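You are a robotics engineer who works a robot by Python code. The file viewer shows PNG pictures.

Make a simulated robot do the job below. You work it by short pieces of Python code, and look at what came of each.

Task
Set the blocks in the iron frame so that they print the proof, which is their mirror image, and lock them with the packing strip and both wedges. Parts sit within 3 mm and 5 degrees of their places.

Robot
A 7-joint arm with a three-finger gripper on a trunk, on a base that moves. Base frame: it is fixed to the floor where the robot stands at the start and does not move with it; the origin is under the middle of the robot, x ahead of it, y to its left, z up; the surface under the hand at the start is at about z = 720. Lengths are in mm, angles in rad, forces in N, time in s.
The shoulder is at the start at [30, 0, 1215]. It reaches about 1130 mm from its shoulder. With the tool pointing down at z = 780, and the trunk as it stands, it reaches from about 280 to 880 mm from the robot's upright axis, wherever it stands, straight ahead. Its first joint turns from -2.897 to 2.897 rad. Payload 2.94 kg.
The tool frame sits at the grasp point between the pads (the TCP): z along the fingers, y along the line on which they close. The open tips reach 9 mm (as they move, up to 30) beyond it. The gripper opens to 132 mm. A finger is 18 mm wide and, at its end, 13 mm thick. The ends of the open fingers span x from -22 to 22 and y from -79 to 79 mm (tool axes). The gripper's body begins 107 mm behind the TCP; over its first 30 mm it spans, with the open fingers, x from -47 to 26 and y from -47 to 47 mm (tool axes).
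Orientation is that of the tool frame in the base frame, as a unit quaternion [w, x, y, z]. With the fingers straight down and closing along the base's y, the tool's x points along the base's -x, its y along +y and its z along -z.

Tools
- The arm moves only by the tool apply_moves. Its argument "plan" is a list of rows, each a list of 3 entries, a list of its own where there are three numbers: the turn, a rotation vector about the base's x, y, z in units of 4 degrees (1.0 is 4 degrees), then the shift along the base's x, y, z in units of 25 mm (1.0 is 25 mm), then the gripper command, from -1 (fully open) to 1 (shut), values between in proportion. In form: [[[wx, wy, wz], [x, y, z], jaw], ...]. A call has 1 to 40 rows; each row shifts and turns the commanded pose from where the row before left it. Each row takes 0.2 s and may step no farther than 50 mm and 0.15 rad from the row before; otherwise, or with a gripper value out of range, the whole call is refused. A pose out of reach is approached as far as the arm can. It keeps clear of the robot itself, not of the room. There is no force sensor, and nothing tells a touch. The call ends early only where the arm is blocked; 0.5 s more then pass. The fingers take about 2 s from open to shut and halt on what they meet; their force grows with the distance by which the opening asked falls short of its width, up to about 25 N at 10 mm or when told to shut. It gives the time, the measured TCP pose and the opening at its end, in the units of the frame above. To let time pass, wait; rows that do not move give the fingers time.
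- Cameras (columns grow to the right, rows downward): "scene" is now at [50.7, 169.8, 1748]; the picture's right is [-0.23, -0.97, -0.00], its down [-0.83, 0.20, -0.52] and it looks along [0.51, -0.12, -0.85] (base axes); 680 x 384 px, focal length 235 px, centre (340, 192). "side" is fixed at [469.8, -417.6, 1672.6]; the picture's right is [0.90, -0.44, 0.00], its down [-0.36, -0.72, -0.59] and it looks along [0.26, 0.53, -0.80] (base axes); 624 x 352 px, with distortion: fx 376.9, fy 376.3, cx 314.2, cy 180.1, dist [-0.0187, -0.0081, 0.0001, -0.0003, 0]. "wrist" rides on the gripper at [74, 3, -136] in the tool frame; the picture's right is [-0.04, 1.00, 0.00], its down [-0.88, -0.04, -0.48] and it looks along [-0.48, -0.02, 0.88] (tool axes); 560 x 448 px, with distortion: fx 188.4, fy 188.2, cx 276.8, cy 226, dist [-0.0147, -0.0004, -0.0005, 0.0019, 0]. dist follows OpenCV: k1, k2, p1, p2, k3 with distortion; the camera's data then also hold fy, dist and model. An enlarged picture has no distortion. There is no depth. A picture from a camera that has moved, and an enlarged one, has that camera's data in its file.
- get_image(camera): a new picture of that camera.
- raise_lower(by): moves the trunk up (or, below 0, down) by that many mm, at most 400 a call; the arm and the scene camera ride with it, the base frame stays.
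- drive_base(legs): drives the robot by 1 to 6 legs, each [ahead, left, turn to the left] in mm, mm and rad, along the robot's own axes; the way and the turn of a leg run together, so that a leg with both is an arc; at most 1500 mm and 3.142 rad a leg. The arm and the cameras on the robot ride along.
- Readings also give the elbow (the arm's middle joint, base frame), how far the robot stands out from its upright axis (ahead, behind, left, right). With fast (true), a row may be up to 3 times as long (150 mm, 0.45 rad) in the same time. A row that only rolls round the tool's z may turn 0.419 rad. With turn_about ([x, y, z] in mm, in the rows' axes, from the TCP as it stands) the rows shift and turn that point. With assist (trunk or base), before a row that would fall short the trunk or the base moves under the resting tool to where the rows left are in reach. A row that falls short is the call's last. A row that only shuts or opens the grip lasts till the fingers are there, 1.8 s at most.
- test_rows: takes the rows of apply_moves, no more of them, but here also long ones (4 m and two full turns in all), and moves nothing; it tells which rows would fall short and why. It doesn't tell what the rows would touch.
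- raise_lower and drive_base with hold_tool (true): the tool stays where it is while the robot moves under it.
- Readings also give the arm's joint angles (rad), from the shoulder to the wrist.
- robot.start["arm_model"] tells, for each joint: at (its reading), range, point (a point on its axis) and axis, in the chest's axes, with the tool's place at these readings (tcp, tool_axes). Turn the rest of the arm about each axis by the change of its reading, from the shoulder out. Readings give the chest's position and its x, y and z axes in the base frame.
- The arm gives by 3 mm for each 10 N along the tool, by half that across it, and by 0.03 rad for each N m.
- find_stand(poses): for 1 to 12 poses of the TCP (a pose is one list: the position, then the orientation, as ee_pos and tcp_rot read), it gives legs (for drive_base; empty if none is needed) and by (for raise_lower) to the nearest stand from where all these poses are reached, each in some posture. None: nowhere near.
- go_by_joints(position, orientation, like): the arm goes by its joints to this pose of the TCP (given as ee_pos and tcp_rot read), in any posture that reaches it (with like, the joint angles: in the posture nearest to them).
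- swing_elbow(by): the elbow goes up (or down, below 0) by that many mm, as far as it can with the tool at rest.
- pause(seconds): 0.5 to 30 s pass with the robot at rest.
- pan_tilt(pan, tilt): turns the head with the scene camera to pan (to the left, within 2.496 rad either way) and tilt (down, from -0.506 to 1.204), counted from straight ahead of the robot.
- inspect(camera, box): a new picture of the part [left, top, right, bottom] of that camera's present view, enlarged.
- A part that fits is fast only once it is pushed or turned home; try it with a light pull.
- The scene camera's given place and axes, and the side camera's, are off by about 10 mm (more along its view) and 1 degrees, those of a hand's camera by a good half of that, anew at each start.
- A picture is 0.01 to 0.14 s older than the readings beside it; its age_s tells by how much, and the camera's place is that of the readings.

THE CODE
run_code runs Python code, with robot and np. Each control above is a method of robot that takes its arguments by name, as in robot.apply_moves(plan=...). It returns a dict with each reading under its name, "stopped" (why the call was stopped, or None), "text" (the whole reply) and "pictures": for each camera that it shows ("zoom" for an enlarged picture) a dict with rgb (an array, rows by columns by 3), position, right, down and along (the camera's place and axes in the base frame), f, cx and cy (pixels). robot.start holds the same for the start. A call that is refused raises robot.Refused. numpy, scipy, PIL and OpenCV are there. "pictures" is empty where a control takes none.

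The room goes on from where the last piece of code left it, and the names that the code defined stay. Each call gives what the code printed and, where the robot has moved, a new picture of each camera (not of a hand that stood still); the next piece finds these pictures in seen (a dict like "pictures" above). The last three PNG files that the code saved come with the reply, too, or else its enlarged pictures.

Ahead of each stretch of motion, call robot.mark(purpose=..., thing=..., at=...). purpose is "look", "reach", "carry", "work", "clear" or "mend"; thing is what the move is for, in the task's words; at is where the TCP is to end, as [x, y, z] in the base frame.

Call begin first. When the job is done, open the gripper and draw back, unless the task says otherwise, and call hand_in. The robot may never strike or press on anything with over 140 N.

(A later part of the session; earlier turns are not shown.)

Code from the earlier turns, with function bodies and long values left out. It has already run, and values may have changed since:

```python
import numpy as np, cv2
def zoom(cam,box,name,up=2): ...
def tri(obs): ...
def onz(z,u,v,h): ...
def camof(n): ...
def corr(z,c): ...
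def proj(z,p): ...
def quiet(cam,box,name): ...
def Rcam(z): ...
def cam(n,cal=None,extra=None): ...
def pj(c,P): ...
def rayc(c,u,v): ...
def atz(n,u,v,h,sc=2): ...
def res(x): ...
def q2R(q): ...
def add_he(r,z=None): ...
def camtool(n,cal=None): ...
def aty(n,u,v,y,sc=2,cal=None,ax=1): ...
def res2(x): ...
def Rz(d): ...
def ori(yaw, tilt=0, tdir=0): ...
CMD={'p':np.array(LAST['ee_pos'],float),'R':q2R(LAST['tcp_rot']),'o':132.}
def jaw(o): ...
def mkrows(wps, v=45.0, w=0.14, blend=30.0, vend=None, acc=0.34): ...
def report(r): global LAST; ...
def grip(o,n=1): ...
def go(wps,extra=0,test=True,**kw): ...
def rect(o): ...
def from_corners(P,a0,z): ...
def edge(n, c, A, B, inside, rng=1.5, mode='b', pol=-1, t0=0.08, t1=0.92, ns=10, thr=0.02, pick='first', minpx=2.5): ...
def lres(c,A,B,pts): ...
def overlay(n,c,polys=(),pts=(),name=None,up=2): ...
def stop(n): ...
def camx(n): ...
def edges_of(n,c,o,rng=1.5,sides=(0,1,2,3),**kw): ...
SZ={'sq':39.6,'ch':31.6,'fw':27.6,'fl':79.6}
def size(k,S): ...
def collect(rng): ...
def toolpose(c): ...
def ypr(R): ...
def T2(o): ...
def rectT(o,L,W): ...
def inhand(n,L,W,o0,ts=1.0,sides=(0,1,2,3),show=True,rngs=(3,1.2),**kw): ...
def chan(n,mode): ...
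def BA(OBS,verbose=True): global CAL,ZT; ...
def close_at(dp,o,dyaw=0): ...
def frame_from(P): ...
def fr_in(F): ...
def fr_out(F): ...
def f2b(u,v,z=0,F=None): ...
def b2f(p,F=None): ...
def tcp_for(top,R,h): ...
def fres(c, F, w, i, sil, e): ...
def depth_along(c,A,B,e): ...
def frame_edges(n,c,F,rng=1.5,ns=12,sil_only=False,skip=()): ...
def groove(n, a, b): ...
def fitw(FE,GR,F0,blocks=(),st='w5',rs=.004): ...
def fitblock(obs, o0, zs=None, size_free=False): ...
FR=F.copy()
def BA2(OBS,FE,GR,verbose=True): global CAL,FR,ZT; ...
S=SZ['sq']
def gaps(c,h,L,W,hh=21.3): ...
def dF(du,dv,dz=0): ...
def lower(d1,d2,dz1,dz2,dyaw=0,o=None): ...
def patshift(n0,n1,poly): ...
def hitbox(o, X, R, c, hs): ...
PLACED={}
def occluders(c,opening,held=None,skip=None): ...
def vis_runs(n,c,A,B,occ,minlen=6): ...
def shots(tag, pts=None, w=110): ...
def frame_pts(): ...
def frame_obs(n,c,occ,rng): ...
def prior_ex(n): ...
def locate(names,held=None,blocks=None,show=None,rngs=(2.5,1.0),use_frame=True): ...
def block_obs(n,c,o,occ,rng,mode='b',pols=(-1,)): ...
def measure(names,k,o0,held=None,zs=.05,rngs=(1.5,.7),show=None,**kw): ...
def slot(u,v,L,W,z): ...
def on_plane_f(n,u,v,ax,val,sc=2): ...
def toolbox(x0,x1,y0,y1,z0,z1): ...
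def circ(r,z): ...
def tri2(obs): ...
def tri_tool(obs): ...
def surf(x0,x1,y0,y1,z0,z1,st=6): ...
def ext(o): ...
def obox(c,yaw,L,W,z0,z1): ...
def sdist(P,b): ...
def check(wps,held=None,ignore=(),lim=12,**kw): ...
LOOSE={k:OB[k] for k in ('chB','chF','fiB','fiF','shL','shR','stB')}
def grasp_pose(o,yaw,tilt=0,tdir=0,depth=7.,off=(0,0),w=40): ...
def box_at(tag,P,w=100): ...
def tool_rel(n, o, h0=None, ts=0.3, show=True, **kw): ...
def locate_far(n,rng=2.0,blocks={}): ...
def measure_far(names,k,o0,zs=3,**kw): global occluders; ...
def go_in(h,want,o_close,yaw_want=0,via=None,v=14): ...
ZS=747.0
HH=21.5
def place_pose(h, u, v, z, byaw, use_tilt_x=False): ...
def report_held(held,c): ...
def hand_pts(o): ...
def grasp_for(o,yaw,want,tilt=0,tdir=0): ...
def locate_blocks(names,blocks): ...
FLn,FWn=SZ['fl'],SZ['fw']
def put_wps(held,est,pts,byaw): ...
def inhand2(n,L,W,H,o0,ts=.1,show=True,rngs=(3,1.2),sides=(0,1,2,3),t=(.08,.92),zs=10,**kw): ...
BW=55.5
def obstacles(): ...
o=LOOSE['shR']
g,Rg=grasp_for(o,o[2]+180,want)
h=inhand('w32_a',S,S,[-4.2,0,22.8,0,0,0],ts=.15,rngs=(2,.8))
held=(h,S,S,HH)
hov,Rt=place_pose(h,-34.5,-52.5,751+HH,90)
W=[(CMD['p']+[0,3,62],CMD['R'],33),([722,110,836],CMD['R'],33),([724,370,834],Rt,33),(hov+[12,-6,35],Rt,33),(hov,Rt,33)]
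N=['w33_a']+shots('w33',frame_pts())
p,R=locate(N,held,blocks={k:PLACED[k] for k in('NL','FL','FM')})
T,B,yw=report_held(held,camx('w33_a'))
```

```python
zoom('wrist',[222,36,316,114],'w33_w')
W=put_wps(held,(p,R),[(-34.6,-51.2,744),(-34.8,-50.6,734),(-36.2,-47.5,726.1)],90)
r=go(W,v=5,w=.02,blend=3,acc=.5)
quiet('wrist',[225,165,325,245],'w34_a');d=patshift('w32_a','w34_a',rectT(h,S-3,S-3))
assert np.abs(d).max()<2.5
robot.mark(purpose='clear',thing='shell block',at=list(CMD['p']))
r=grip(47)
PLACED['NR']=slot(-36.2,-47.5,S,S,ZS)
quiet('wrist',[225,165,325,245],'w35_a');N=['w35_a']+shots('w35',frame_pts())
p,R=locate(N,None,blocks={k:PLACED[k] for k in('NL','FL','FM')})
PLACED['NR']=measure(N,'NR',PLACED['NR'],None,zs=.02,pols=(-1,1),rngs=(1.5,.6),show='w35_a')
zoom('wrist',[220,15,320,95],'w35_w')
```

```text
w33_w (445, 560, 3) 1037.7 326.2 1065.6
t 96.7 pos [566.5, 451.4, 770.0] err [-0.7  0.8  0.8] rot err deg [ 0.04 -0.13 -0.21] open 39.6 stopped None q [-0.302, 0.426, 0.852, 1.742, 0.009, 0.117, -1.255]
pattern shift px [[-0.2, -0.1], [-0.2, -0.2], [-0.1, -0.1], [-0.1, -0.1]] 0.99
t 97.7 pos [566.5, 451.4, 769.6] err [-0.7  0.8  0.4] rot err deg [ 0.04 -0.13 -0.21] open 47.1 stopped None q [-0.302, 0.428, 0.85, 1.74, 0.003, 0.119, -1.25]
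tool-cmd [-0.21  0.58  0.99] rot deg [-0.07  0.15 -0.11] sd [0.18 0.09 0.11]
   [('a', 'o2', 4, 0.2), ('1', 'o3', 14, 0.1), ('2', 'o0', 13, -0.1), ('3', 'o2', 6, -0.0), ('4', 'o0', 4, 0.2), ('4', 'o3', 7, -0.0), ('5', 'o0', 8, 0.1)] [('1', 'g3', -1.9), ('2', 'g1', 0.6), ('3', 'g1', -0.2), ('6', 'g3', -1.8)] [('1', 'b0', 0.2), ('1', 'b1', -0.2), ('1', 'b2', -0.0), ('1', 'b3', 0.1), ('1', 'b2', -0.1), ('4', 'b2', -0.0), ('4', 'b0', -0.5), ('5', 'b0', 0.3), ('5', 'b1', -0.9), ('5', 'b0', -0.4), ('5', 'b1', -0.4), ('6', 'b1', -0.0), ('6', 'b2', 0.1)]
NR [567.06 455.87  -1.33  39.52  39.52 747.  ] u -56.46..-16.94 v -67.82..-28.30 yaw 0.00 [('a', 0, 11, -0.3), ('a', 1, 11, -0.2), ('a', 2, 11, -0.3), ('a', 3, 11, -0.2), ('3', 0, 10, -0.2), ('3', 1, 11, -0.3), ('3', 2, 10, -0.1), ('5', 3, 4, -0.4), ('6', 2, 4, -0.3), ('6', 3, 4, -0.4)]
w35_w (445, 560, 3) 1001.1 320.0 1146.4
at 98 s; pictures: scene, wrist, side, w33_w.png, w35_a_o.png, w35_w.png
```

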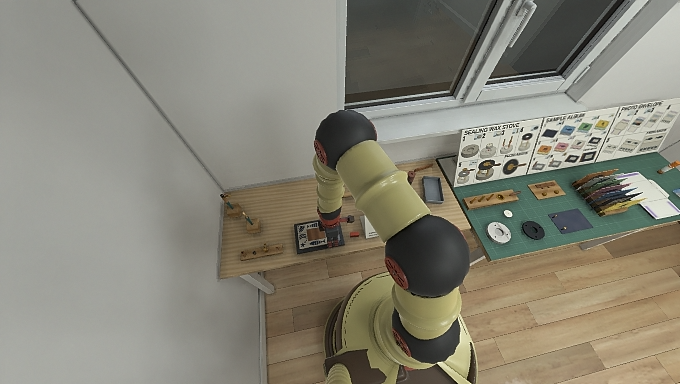

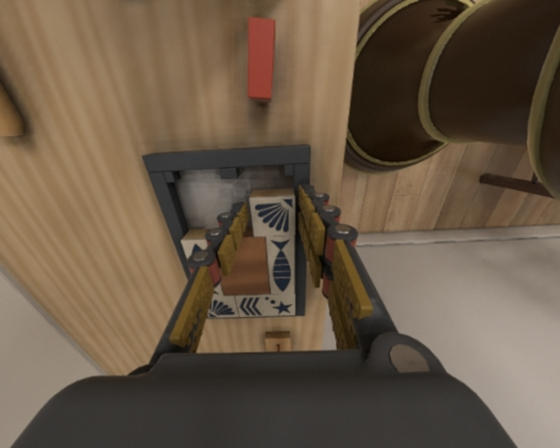

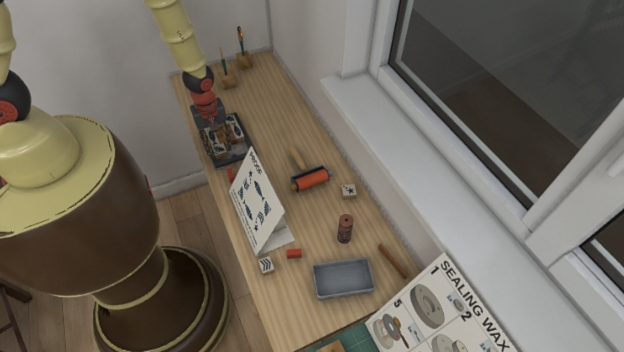

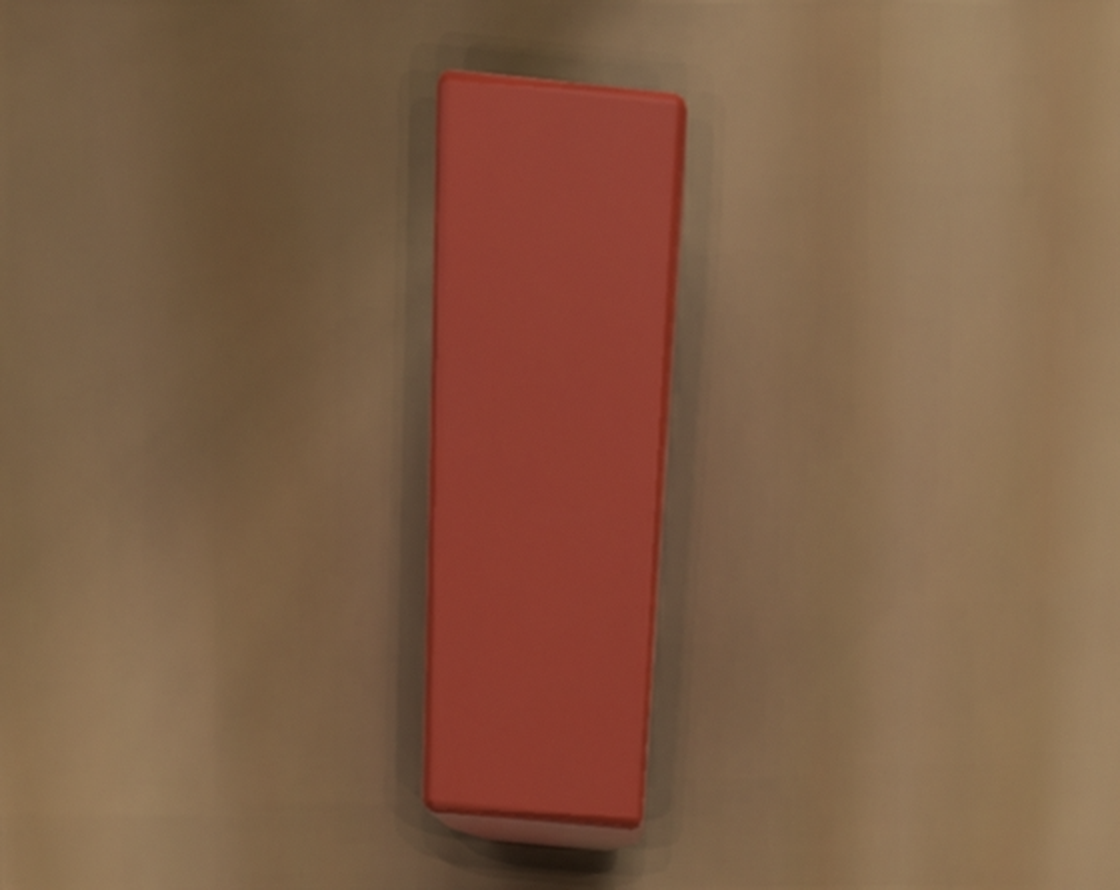

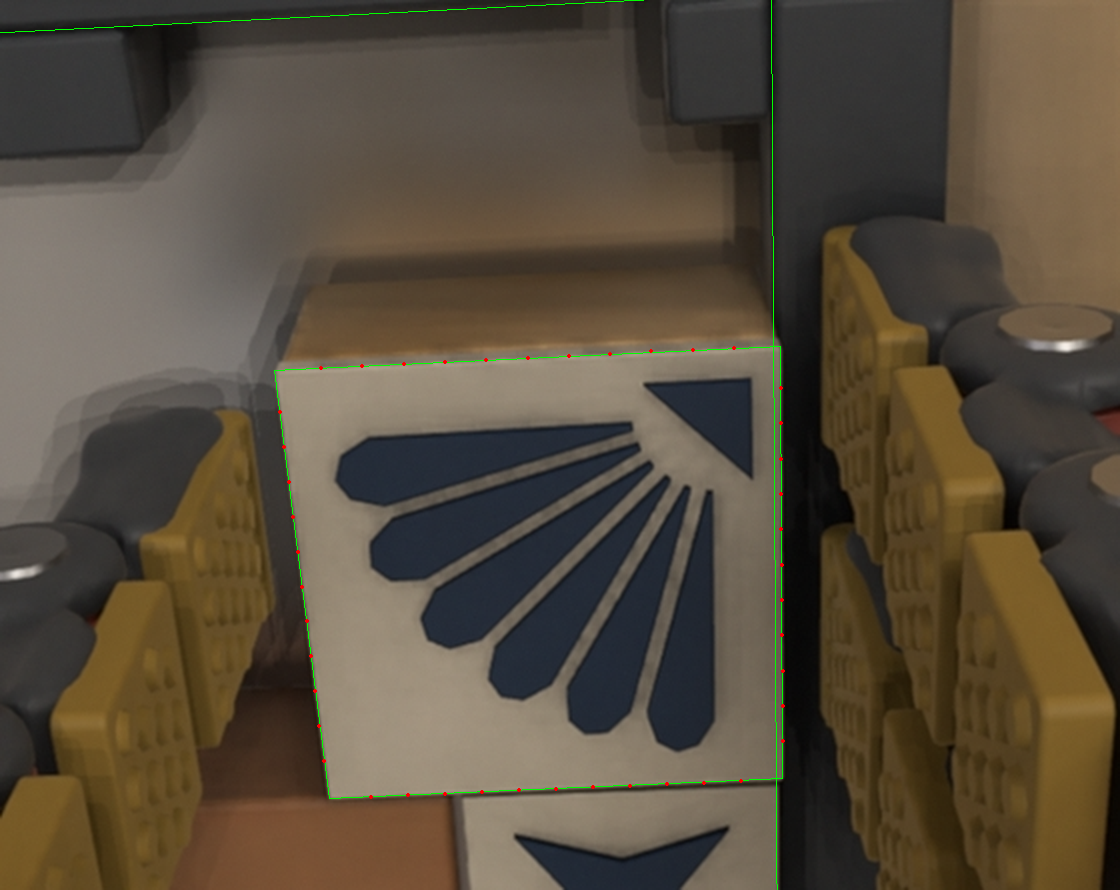

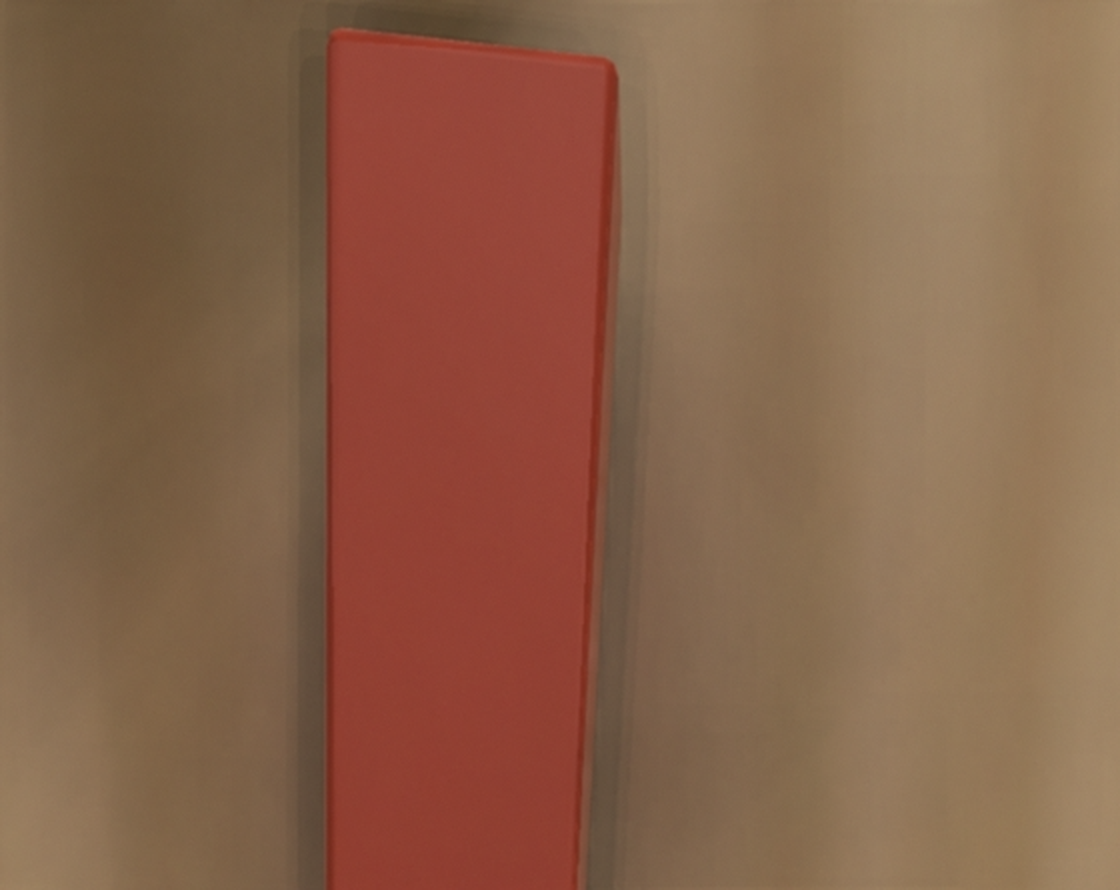

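```python
o=LOOSE['chF'];want=[4.5,0,22.9]
g,Rg=grasp_for(o,o[2]+90,want);print(g)
W=[(CMD['p']+[0,0,50],CMD['R'],47),([508,340,822],Rg,45),([506,5,820],Rg,45),(g+[-6,-8,48],Rg,45),(g+[0,-1,20],Rg,45)]
check(W+[(g,Rg,45)],lim=25,acc=.25,blend=25)
```

```text
[551.91594706  18.14662256 762.00210558]
16 rows; every row is in reach {('fing', 'MM'): (14.8, 0.0), ('fing', 'NM'): (5.4, 0.0), ('fing', 'NR'): (3.4, 0.0), ('fing', 'fN'): (8.3, 0.0), ('fing', 'fR'): (20.2, 0.0), ('fing', 'lug0'): (22.9, 0.0), ('fing', 'lug2'): (12.2, 0.0), ('fing', 'chF'): (6.7, 0.99), ('fing', 'card'): (16.4, 1.0), ('fing', 'wR'): (16.0, 1.0), ('fing', 'foot'): (17.2, 1.0), ('fing', 'table'): (14.5, 1.0), ('body', 'card'): (21.8, 1.0)}
at 98 s; pictures: scene, wrist, side
```

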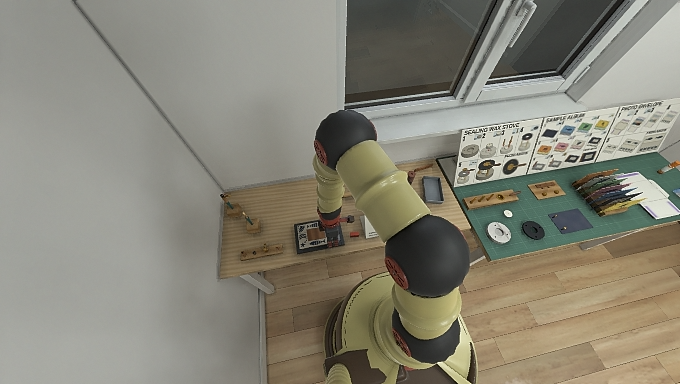

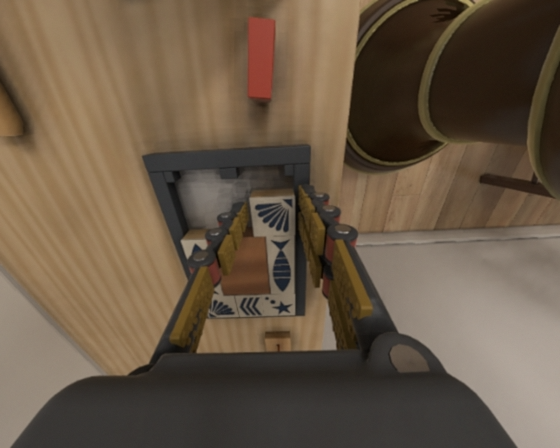

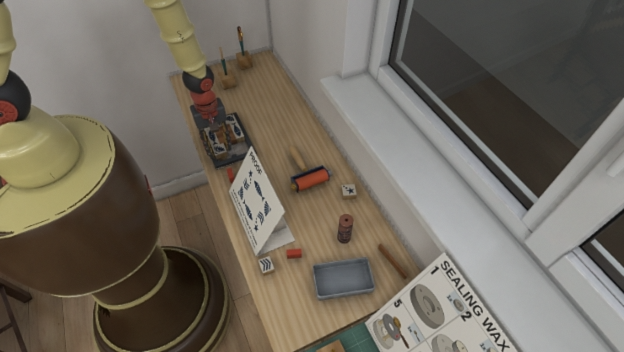

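```python
robot.mark(purpose='reach',thing='chevron block',at=list(g))
r=go(W,acc=.25,blend=25)
quiet('wrist',box_at('w36',rect(o),110),'w36_a')
h=tool_rel('w36_a',o)
quiet('wrist',[60,140,240,284],'w36_b')
```

```text
t 102.0 pos [550.8, 18.4, 783.4] err [-1.1  1.3  1.4] rot err deg [ 0.17  0.16 -0.11] open 45.0 stopped None q [0.688, 0.497, 0.759, 1.604, 0.007, 0.281, -2.196]
expected      [ 3.46 -0.02 42.9  89.85  0.1  -0.06]
in tool frame [ 3.52 -0.65 41.8  89.98  0.14 -0.05] [(0, 10, 0.01), (1, 10, -0.0), (2, 10, 0.01), (3, 10, -0.01)]
at 102 s; pictures: scene, wrist, side, w36_a_o.png
```

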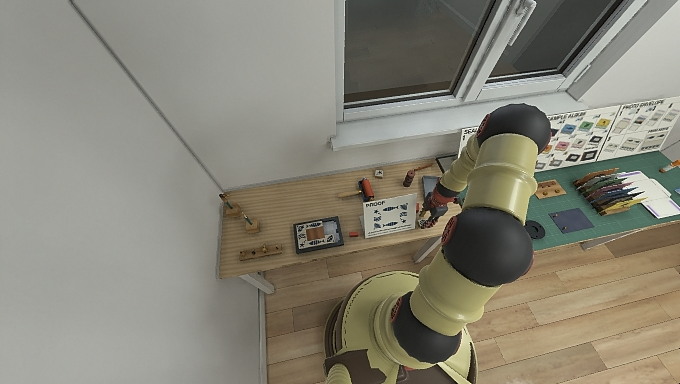

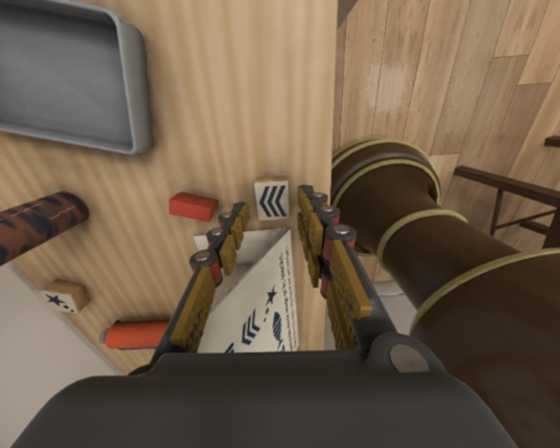

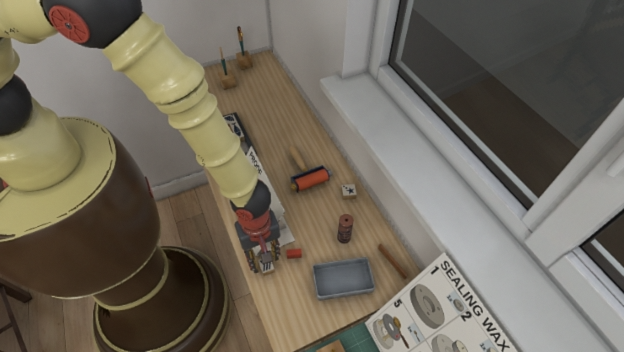

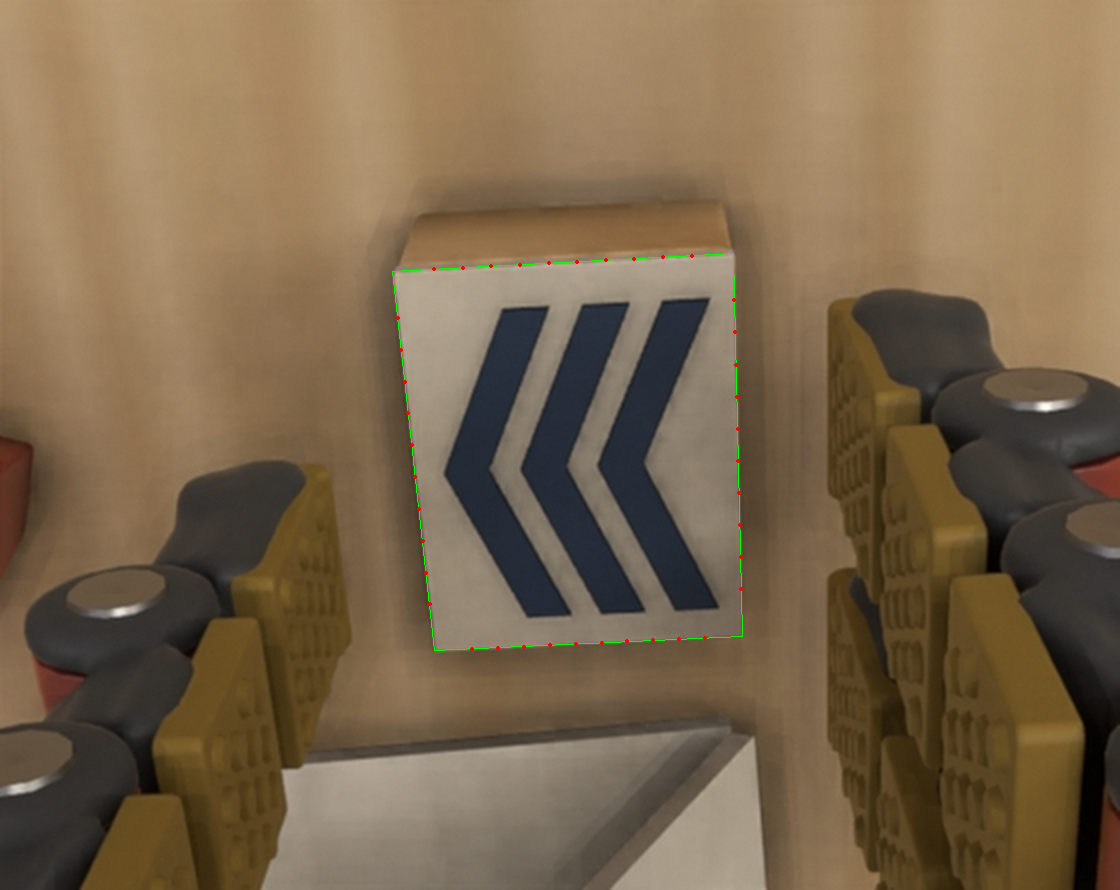

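```python
h[3]-=90
r=go_in(h,[4.5,0,22.8],25)
quiet('wrist',[225,160,325,240],'w37_a')
CW=SZ['ch']
h=inhand('w37_a',S,CW,[4.5,0,22.8,0,0,0],ts=.15,rngs=(2,.8))
chF=LOOSE.pop('chF');held=(h,S,CW,HH)
hov,Rt=place_pose(h,17.0,-52.5,751+HH,-90)
W=[(CMD['p']+[-6,-8,52],CMD['R'],25),([506,25,822],ori(72),25),([508,340,824],ori(-45),25),(hov+[-10,-10,35],Rt,25),(hov,Rt,25)]
check(W,held,lim=25,acc=.25,blend=25)
```

```text
t 103.9 pos [551.9, 20.5, 763.8] err [-0.7  2.4  0.8] rot err deg [ 0.16 -0.17 -0.13] open 31.5 stopped None q [0.684, 0.534, 0.771, 1.58, 0.023, 0.25, -2.21]
in tool frame [ 5.51 -0.   22.87  0.06 -0.01 -0.08] [(0, 10, 0.07), (1, 10, -0.1), (2, 10, 0.09), (3, 8, -0.13)]
28 rows; every row is in reach {('fing', 'foot'): (21.9, 0.0), ('fing', 'table'): (20.6, 0.0), ('fing', 'card'): (16.2, 0.0), ('fing', 'wR'): (24.1, 0.0), ('body', 'card'): (24.8, 0.0), ('held', 'foot'): (22.9, 0.0), ('held', 'table'): (6.2, 0.0), ('held', 'card'): (22.8, 0.0), ('held', 'FM'): (6.7, 1.0), ('held', 'MM'): (6.6, 1.0), ('held', 'NR'): (18.6, 1.0), ('held', 'lug0'): (16.4, 1.0), ('fing', 'NR'): (19.1, 1.0), ('fing', 'FM'): (20.3, 1.0), ('fing', 'MM'): (21.5, 1.0), ('held', 'fR'): (24.1, 1.0), ('held', 'lug1'): (22.7, 1.0)}
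at 104 s; pictures: scene, wrist, side, w37_a_o.png
```

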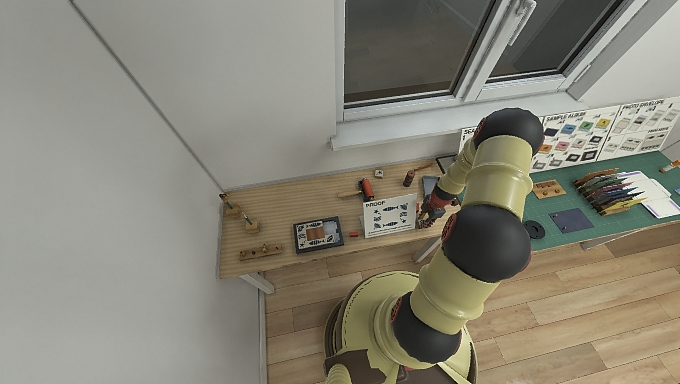

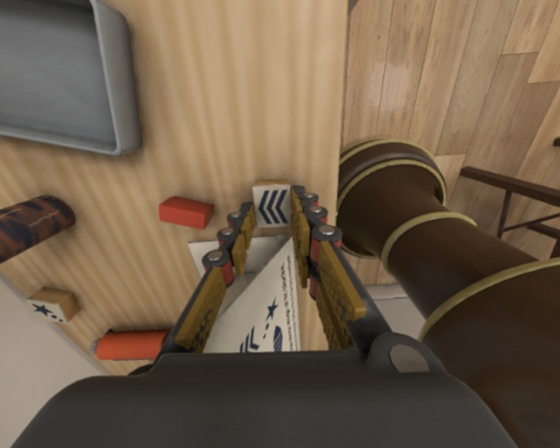

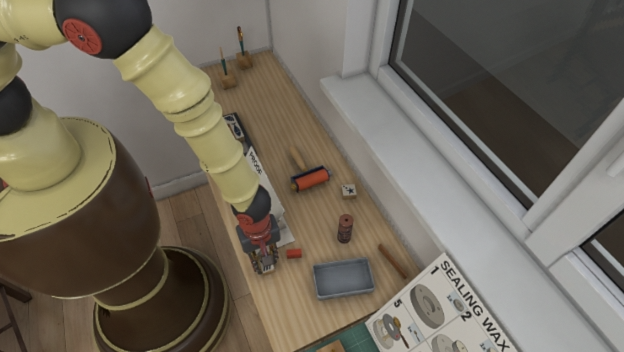

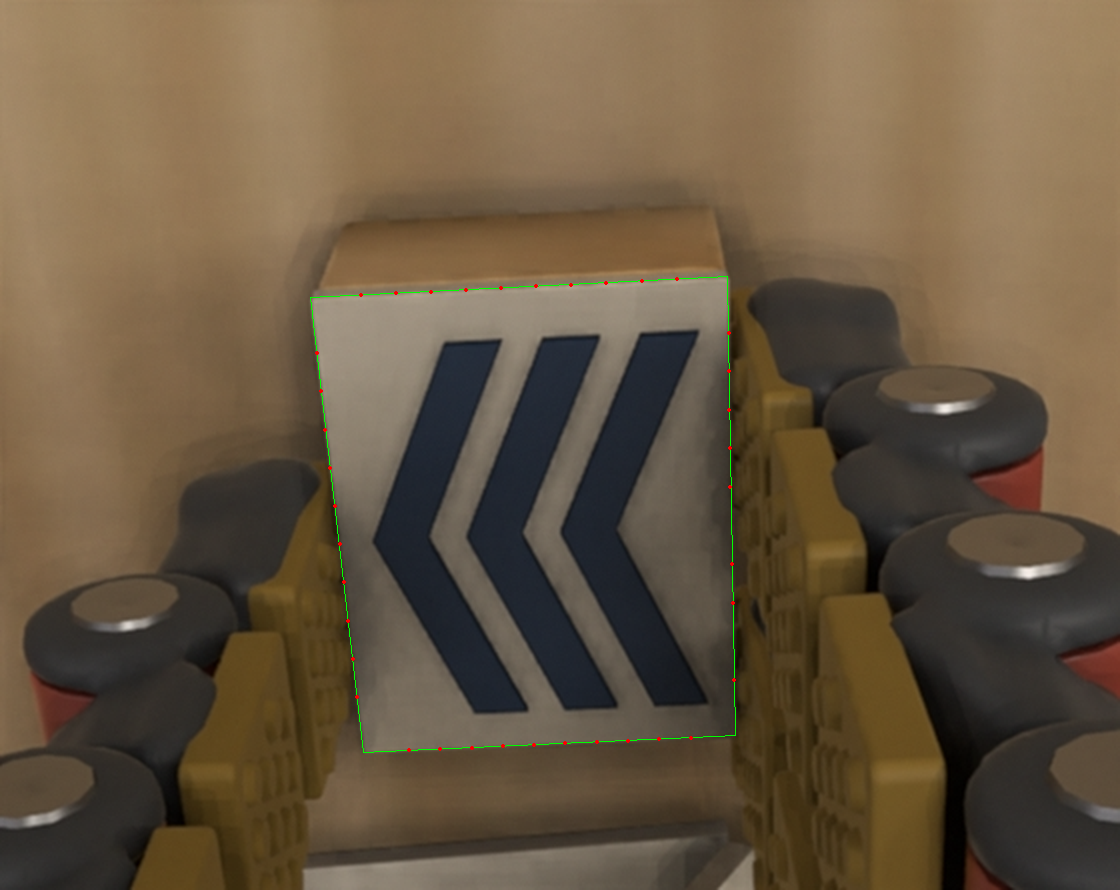

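```python
robot.mark(purpose='carry',thing='chevron block',at=list(place_pose(h,17,-48,747,-90)[0]))
r=go(W,acc=.25,blend=25)
quiet('wrist',[225,160,325,240],'w38_a');d=patshift('w37_a','w38_a',rectT(h,S-3,CW-3))
N=['w38_a']+shots('w38',frame_pts())
p,R=locate(N,held,blocks={k:PLACED[k] for k in('NL','FL','FM','NR')})
T,B,yw=report_held(held,camx('w38_a'))
overlay('w38_a',camx('w38_a'),[rect(PLACED['MM']),rect(PLACED['NR']),fr_in(FR),fr_out(FR),np.array([f2b(*q) for q in B])])
```

```text
t 110.6 pos [621.5, 445.4, 794.8] err [0.5 1.3 1.2] rot err deg [0.   0.24 0.14] open 31.5 stopped None q [-0.253, 0.431, 0.773, 1.684, 0.017, 0.253, 1.831]
pattern shift px [[0.4, -0.3], [-0.5, -0.1], [0.1, 0.6], [0.9, 0.4]] 0.95
tool-cmd [-1.46  1.19  0.94] rot deg [0.27 0.26 0.07] sd [0.2  0.12 0.07]
   [('1', 'o1', 10, -0.1), ('2', 'o1', 10, -0.1), ('2', 'o2', 12, 0.1), ('3', 'o0', 13, -0.3), ('4', 'o2', 14, -0.0), ('5', 'o0', 11, 0.1), ('6', 'o2', 14, 0.0)] [('2', 'g1', -0.5)] [('a', 'b0', -1.1), ('a', 'b1', -0.4), ('a', 'b2', 1.7), ('a', 'b0', 0.2), ('a', 'b3', -0.2), ('1', 'b0', 0.1), ('2', 'b0', 0.2), ('2', 'b1', 0.1), ('2', 'b2', -0.1), ('3', 'b0', -0.1), ('3', 'b0', -1.7), ('4', 'b3', -0.3), ('5', 'b0', -0.9), ('6', 'b0', 0.1), ('6', 'b1', -2.9), ('6', 'b2', 0.5)]
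held bottom u 0.01..31.63 v -71.51..-31.95 z 750.01..750.33 | top u 0.11..31.73 v -71.61..-32.05 z 771.67 | yaw 0.07 centre [ 15.82 -51.73 750.17]
  tips [[31.6, -35.3, 764.6], [31.7, -79.3, 764.3], [0.1, -48.3, 764.7], [0.2, -66.3, 764.6]]
at 111 s; pictures: scene, wrist, side, w38_a_o.png
```

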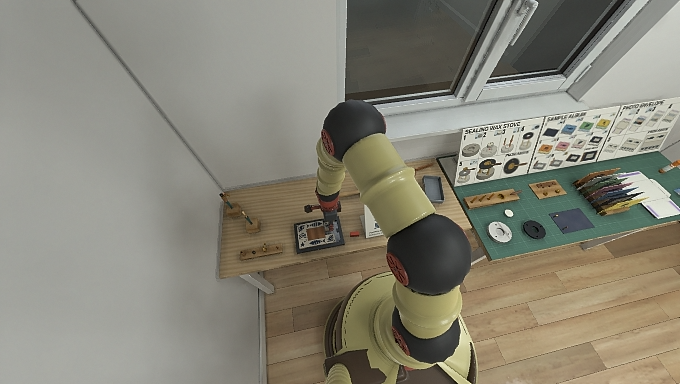

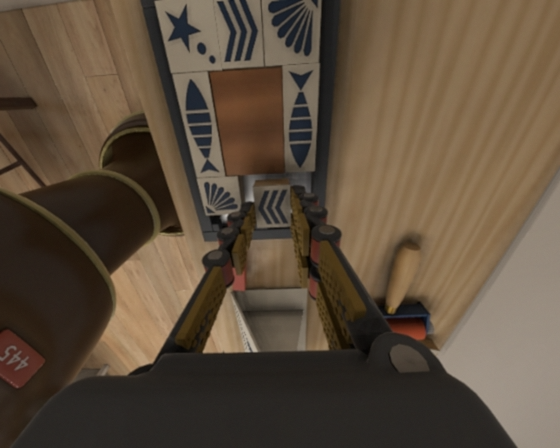

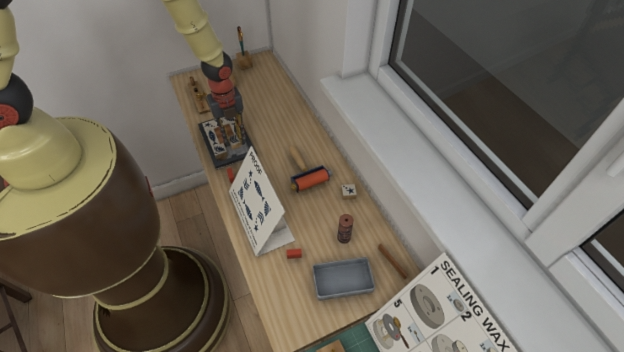

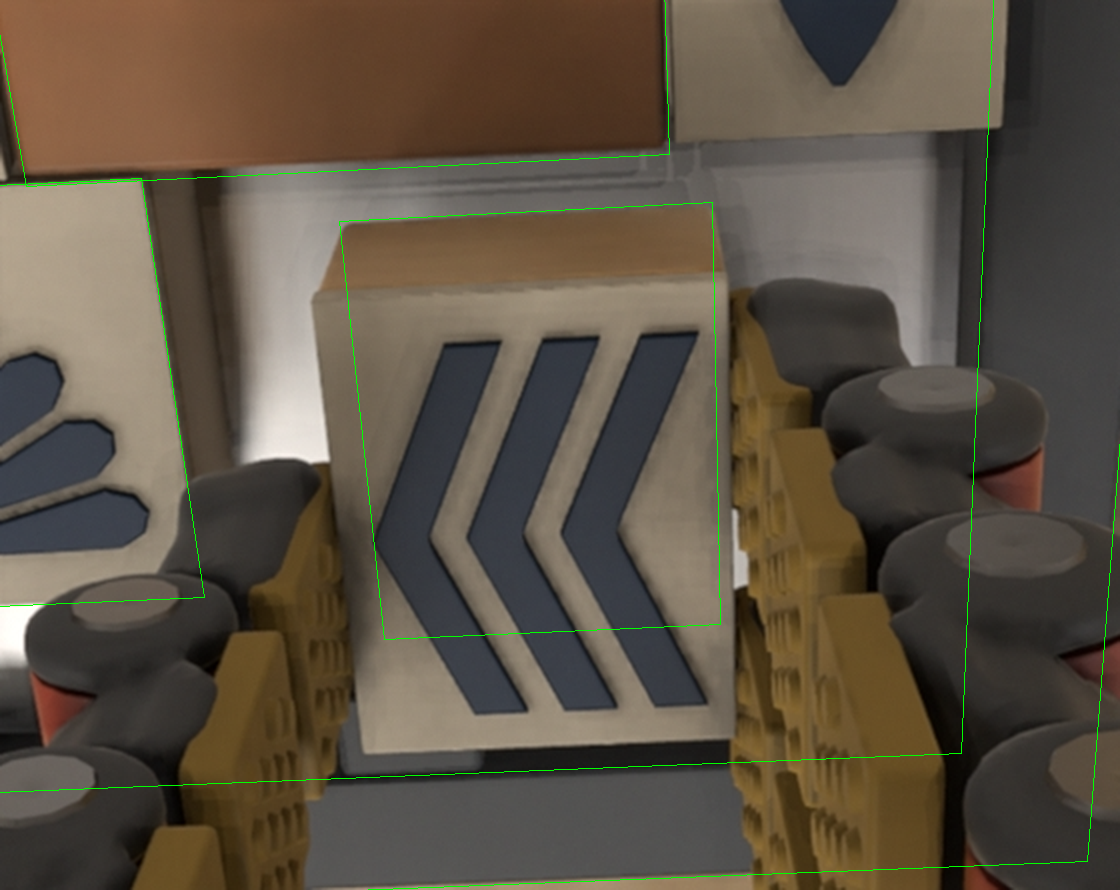

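```python
W=put_wps(held,(p,R),[(17.0,-50.5,744),(17.0,-50.0,734),(17.0,-48.4,726.0)],-90)
r=go(W,v=5.5,w=.02,blend=3,acc=.5)
robot.mark(purpose='clear',thing='chevron block',at=list(CMD['p']))
r=grip(37.5)
PLACED['MM']=slot(.5,11.7,BW,FLn,745.7)
PLACED['MR']=slot(17,-48.4,CW,S,ZS)
quiet('wrist',[225,160,325,240],'w39_a');N=['w39_a']+shots('w39',frame_pts())
p,R=locate(N,None,blocks={k:PLACED[k] for k in('FM','NM','NR')})
PLACED['MR']=measure(N,'MR',PLACED['MR'],None,zs=.02,pols=(-1,1),rngs=(1.5,.6),show='w39_a')
o=LOOSE['stB'];want=[-1.0,0,23.8]
for t in (9,10.5):
    g,Rg=grasp_for(o,o[2],want,t,o[2]);print(g)
    W=[(CMD['p']+[0,0,50],CMD['R'],37.5),([770,330,828],ori(-45,6,o[2]),48),(g+[-45,28,52],Rg,54),(g+[-14,5,19],Rg,54)]
    check(W+[(g,Rg,54)],lim=20,acc=.22,blend=25)
```

```text
t 112.2 pos [620.2, 449.8, 769.5] err [-1.9  2.2  0.1] rot err deg [0.1  0.17 0.05] open 31.5 stopped None q [-0.264, 0.483, 0.789, 1.649, -0.005, 0.215, 1.862]
t 113.0 pos [620.2, 450.1, 770.0] err [-1.9  2.5  0.6] rot err deg [0.1  0.17 0.05] open 37.1 stopped None q [-0.264, 0.483, 0.787, 1.648, -0.009, 0.216, 1.866]
tool-cmd [-1.58  1.25  0.98] rot deg [ 0.29 -0.06  0.15] sd [0.16 0.13 0.05]
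   [('1', 'o1', 12, 0.1), ('2', 'o1', 7, -0.0), ('2', 'o2', 12, 0.1), ('3', 'o0', 14, -0.3), ('4', 'o2', 14, -0.0), ('5', 'o0', 11, -0.5), ('6', 'o2', 12, 0.2)] [] [('a', 'b0', -0.7), ('a', 'b1', -0.7), ('a', 'b2', 0.3), ('a', 'b0', 1.2), ('2', 'b1', 0.6), ('2', 'b2', -0.3), ('3', 'b0', -0.7), ('4', 'b0', 0.1), ('4', 'b2', 0.2), ('4', 'b3', -0.8), ('5', 'b0', -1.4), ('6', 'b0', 0.2), ('6', 'b2', 0.1), ('6', 'b3', -0.1)]
MR [620.76 454.27  -0.99  31.57  39.52 746.99] u 1.11..32.91 v -68.27..-28.56 yaw 0.34 [('a', 0, 7, 0.2), ('a', 1, 6, 0.2), ('a', 2, 6, -0.1), ('a', 3, 9, 0.3), ('1', 0, 5, -0.2), ('1', 1, 6, 0.1), ('1', 2, 7, -0.0), ('2', 2, 5, -0.2)]
[864.5021784  128.77122046 762.45265363]
17 rows; every row is in reach {('fing', 'FM'): (5.2, 0.0), ('fing', 'MM'): (9.8, 0.0), ('fing', 'NR'): (3.3, 0.0), ('fing', 'MR'): (1.8, 0.0), ('fing', 'fF'): (10.0, 0.0), ('fing', 'fR'): (17.9, 0.0), ('fing', 'lug1'): (9.8, 0.0), ('fing', 'roller'): (7.6, 0.89), ('fing', 'brayer'): (11.1, 0.92), ('fing', 'knobs'): (15.2, 0.99), ('body', 'sill'): (7.3, 0.94), ('fing', 'stB'): (7.1, 0.97), ('wrist', 'sill'): (12.3, 1.0), ('fing', 'table'): (12.3, 1.0)}
[863.93326862 128.9902926  762.32133686]
17 rows; every row is in reach {('fing', 'FM'): (5.2, 0.0), ('fing', 'MM'): (9.8, 0.0), ('fing', 'NR'): (3.3, 0.0), ('fing', 'MR'): (1.8, 0.0), ('fing', 'fF'): (10.0, 0.0), ('fing', 'fR'): (17.9, 0.0), ('fing', 'lug1'): (9.8, 0.0), ('fing', 'roller'): (7.2, 0.89), ('fing', 'brayer'): (10.8, 0.92), ('fing', 'knobs'): (15.0, 0.99), ('body', 'sill'): (10.4, 0.96), ('fing', 'stB'): (7.1, 0.97), ('fing', 'table'): (11.7, 1.0), ('wrist', 'sill'): (17.1, 1.0)}
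at 113 s; pictures: scene, wrist, side, w39_a_o.png
```

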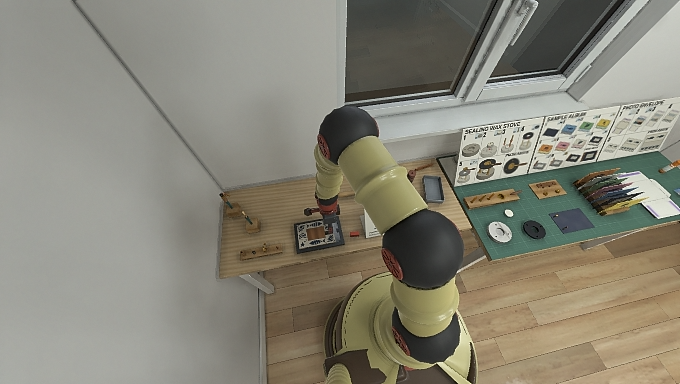

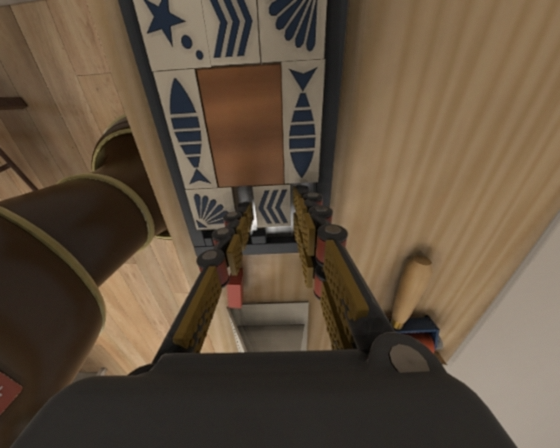

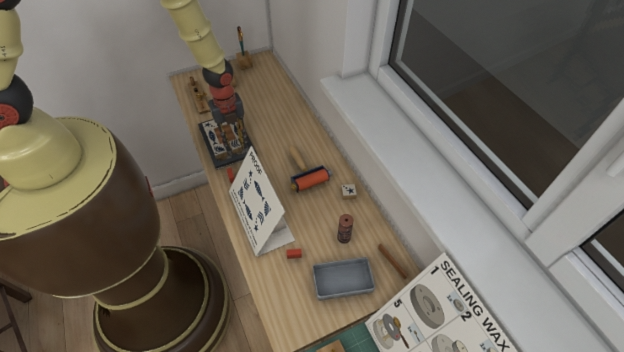

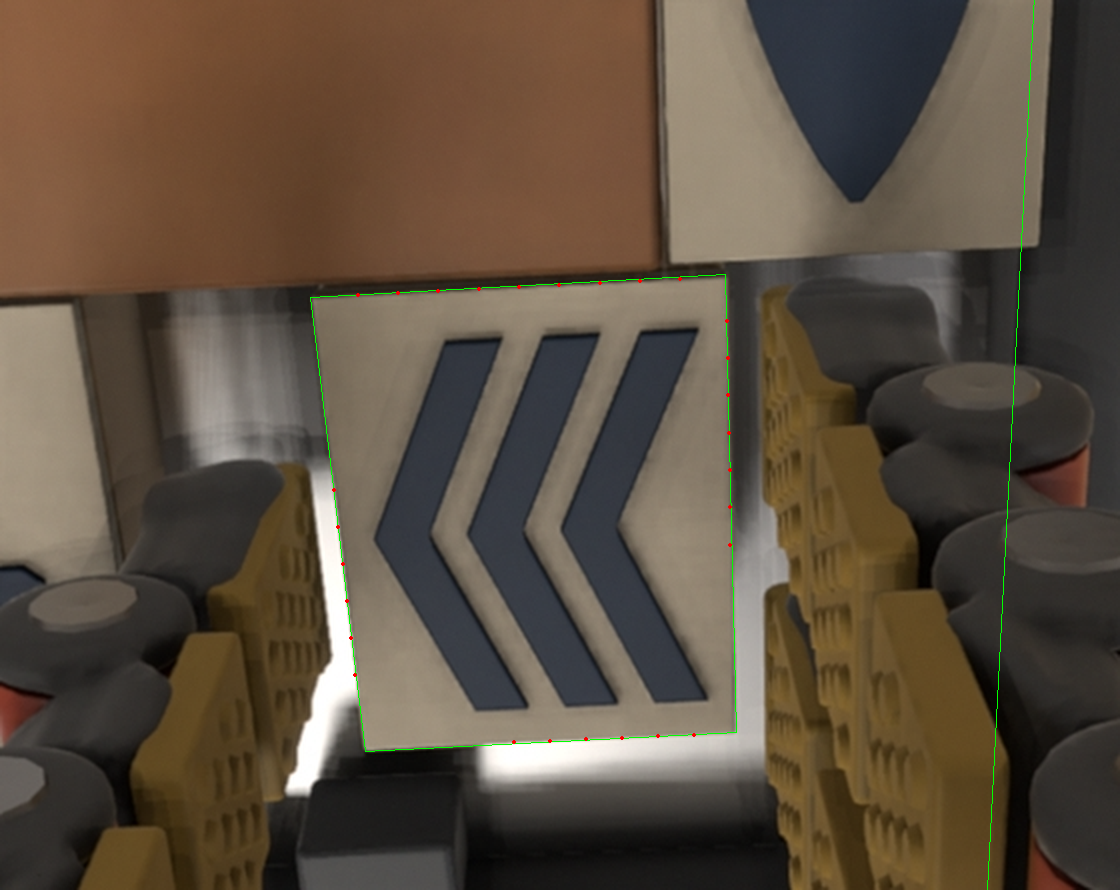

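```python
W=[(CMD['p']+[0,0,52],CMD['R'],37.5),([765,320,834],ori(-45,6,o[2]),48),(g+[-56,14,60],Rg,54),(g+[-15,5,19],Rg,54)]
check(W+[(g,Rg,54)],lim=20,acc=.22,blend=25)
robot.mark(purpose='reach',thing='star block',at=list(g))
r=go(W,acc=.22,blend=25)
quiet('wrist',box_at('w40',rect(o),110),'w40_a')
h=tool_rel('w40_a',o)
zoom('wrist',[0,140,170,276],'w40_b')
```

```text
17 rows; every row is in reach {('fing', 'FM'): (5.2, 0.0), ('fing', 'MM'): (9.8, 0.0), ('fing', 'NR'): (3.3, 0.0), ('fing', 'MR'): (1.8, 0.0), ('fing', 'fF'): (10.1, 0.0), ('fing', 'fR'): (17.9, 0.0), ('fing', 'lug1'): (9.9, 0.0), ('fing', 'roller'): (12.9, 0.91), ('fing', 'brayer'): (13.2, 0.94), ('body', 'sill'): (10.9, 0.96), ('fing', 'stB'): (7.0, 0.97), ('fing', 'knobs'): (14.9, 0.99), ('fing', 'table'): (11.7, 1.0), ('wrist', 'sill'): (17.1, 1.0)}
t 117.3 pos [847.6, 134.8, 781.0] err [-1.3  0.8 -0.3] rot err deg [-0.15 -0.09 -0.13] open 53.9 stopped None q [0.271, 0.815, 0.524, 1.229, -0.058, 0.382, 0.152]
expected      [-13.13   0.84  45.34  -0.15  -0.08  10.42]
in tool frame [-13.83   0.98  44.38   0.16  -0.08  10.25] [(0, 7, 0.04), (1, 8, -0.03), (2, 10, 0.03), (3, 10, -0.02)]
w40_b (445, 560, 3) 574.6 888.4 279.7
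at 117 s; pictures: scene, wrist, side, w40_a_o.png, w40_b.png
```

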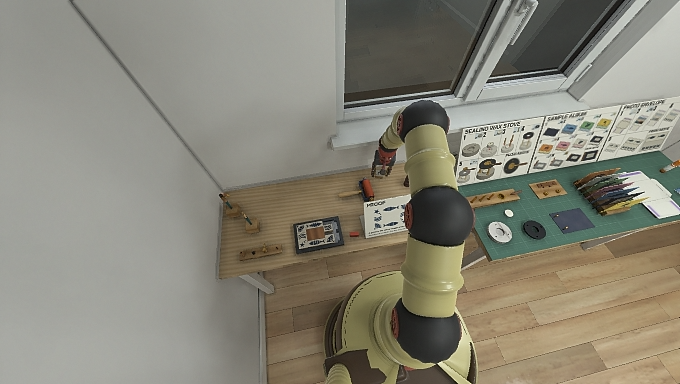

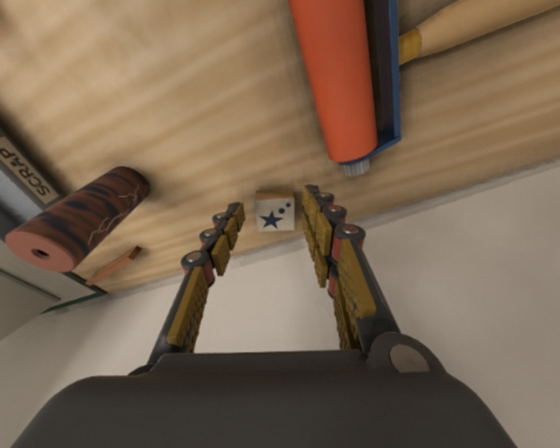

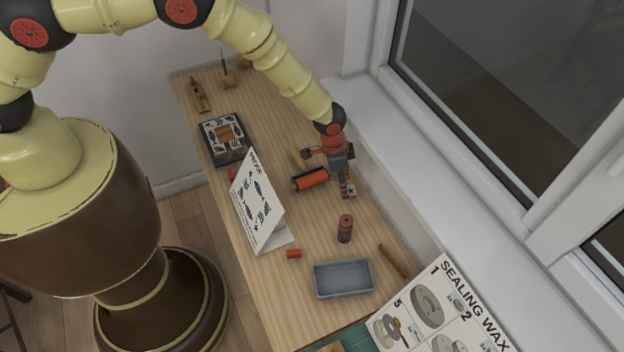

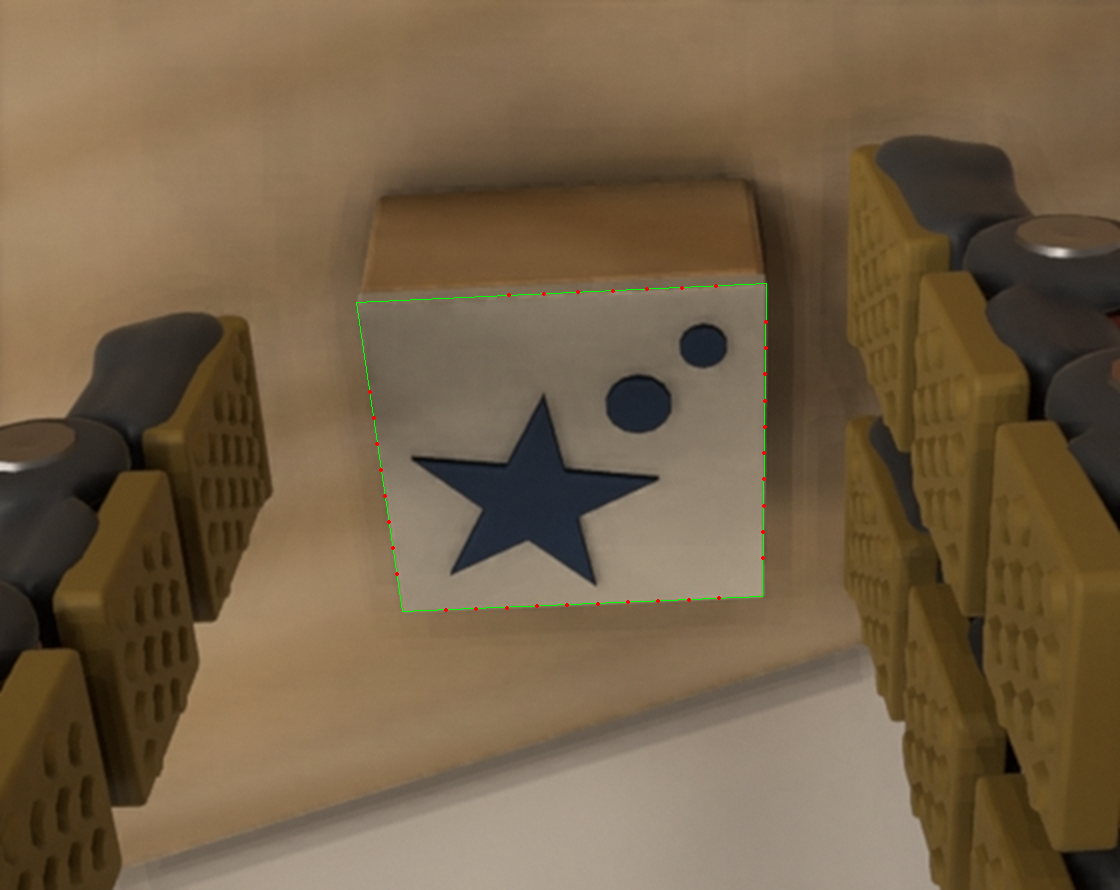

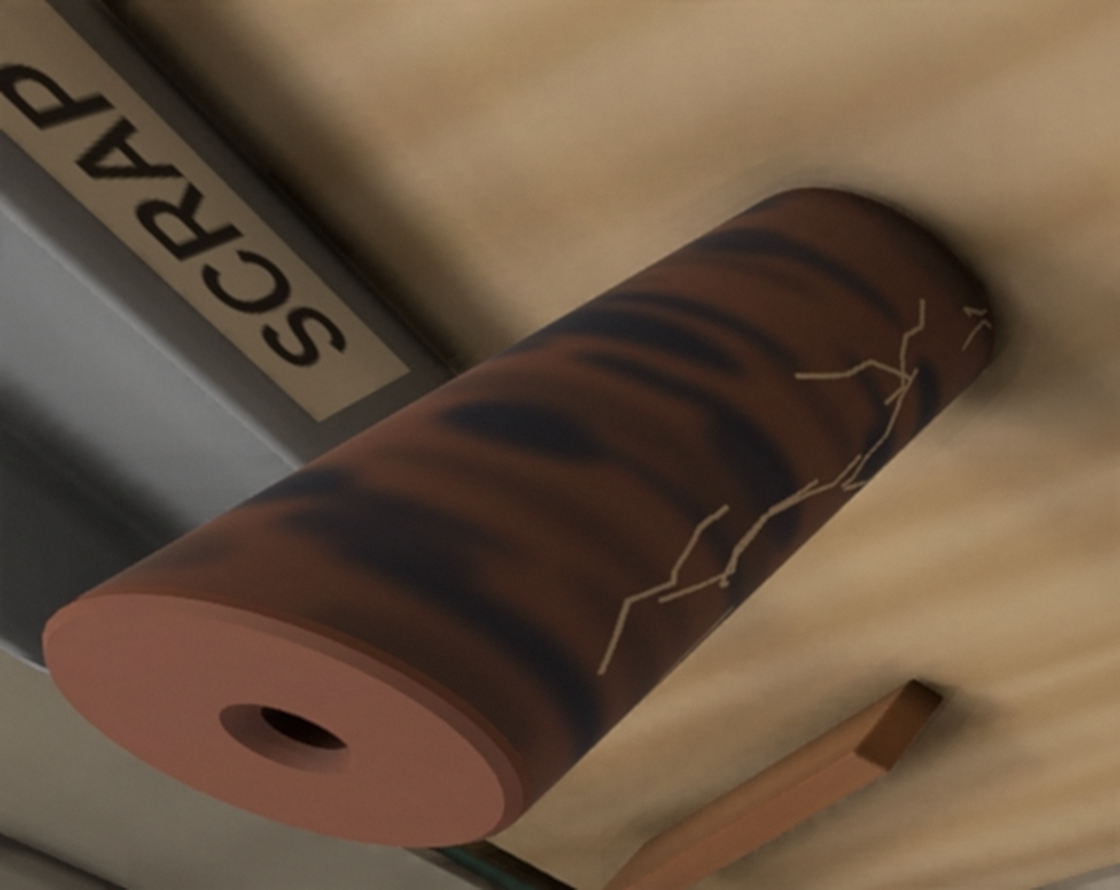

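```python
r=go_in(h,[-1.0,0,23.7],33)
quiet('wrist',[225,160,325,240],'w41_a')
h=inhand('w41_a',S,S,[-1,0,23.8,0,0,10.35],ts=.15,rngs=(2,.8))
stB=LOOSE.pop('stB');held=(h,S,S,HH)
hov,Rt=place_pose(h,57.2,-51.5,742.5+HH,0)
W=[(CMD['p']+[-18,4,22],CMD['R'],33),(CMD['p']+[-62,12,68],CMD['R'],33),([770,320,836],Rt,33),(hov+[6,-4,32],Rt,33),(hov,Rt,33)]
check(W,held,lim=20,acc=.22,blend=25)
```

```text
t 119.2 pos [864.6, 130.4, 763.8] err [0.  1.4 0.5] rot err deg [-0.11  0.13  0.03] open 39.7 stopped None q [0.271, 0.887, 0.501, 1.161, -0.052, 0.403, 0.147]
in tool frame [-1.05 -0.05 23.92 -0.06 -0.07 10.2 ] [(0, 10, 0.06), (1, 6, -0.12), (2, 10, 0.08), (3, 8, -0.09)]
14 rows; every row is in reach {('fing', 'table'): (15.9, 0.0), ('body', 'sill'): (10.0, 0.03), ('wrist', 'sill'): (18.7, 0.0), ('held', 'table'): (4.4, 0.0), ('fing', 'brayer'): (18.9, 0.03), ('fing', 'roller'): (17.6, 0.04), ('held', 'FM'): (4.3, 1.0), ('held', 'MR'): (4.5, 1.0), ('held', 'MM'): (9.9, 1.0), ('held', 'fF'): (4.0, 1.0), ('fing', 'FM'): (7.0, 1.0), ('fing', 'MR'): (7.5, 1.0), ('held', 'lug1'): (12.3, 1.0), ('fing', 'MM'): (11.1, 1.0), ('fing', 'fF'): (18.9, 1.0), ('fing', 'fR'): (19.8, 1.0), ('fing', 'lug1'): (17.7, 1.0)}
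at 119 s; pictures: scene, wrist, side, w41_a_o.png
```

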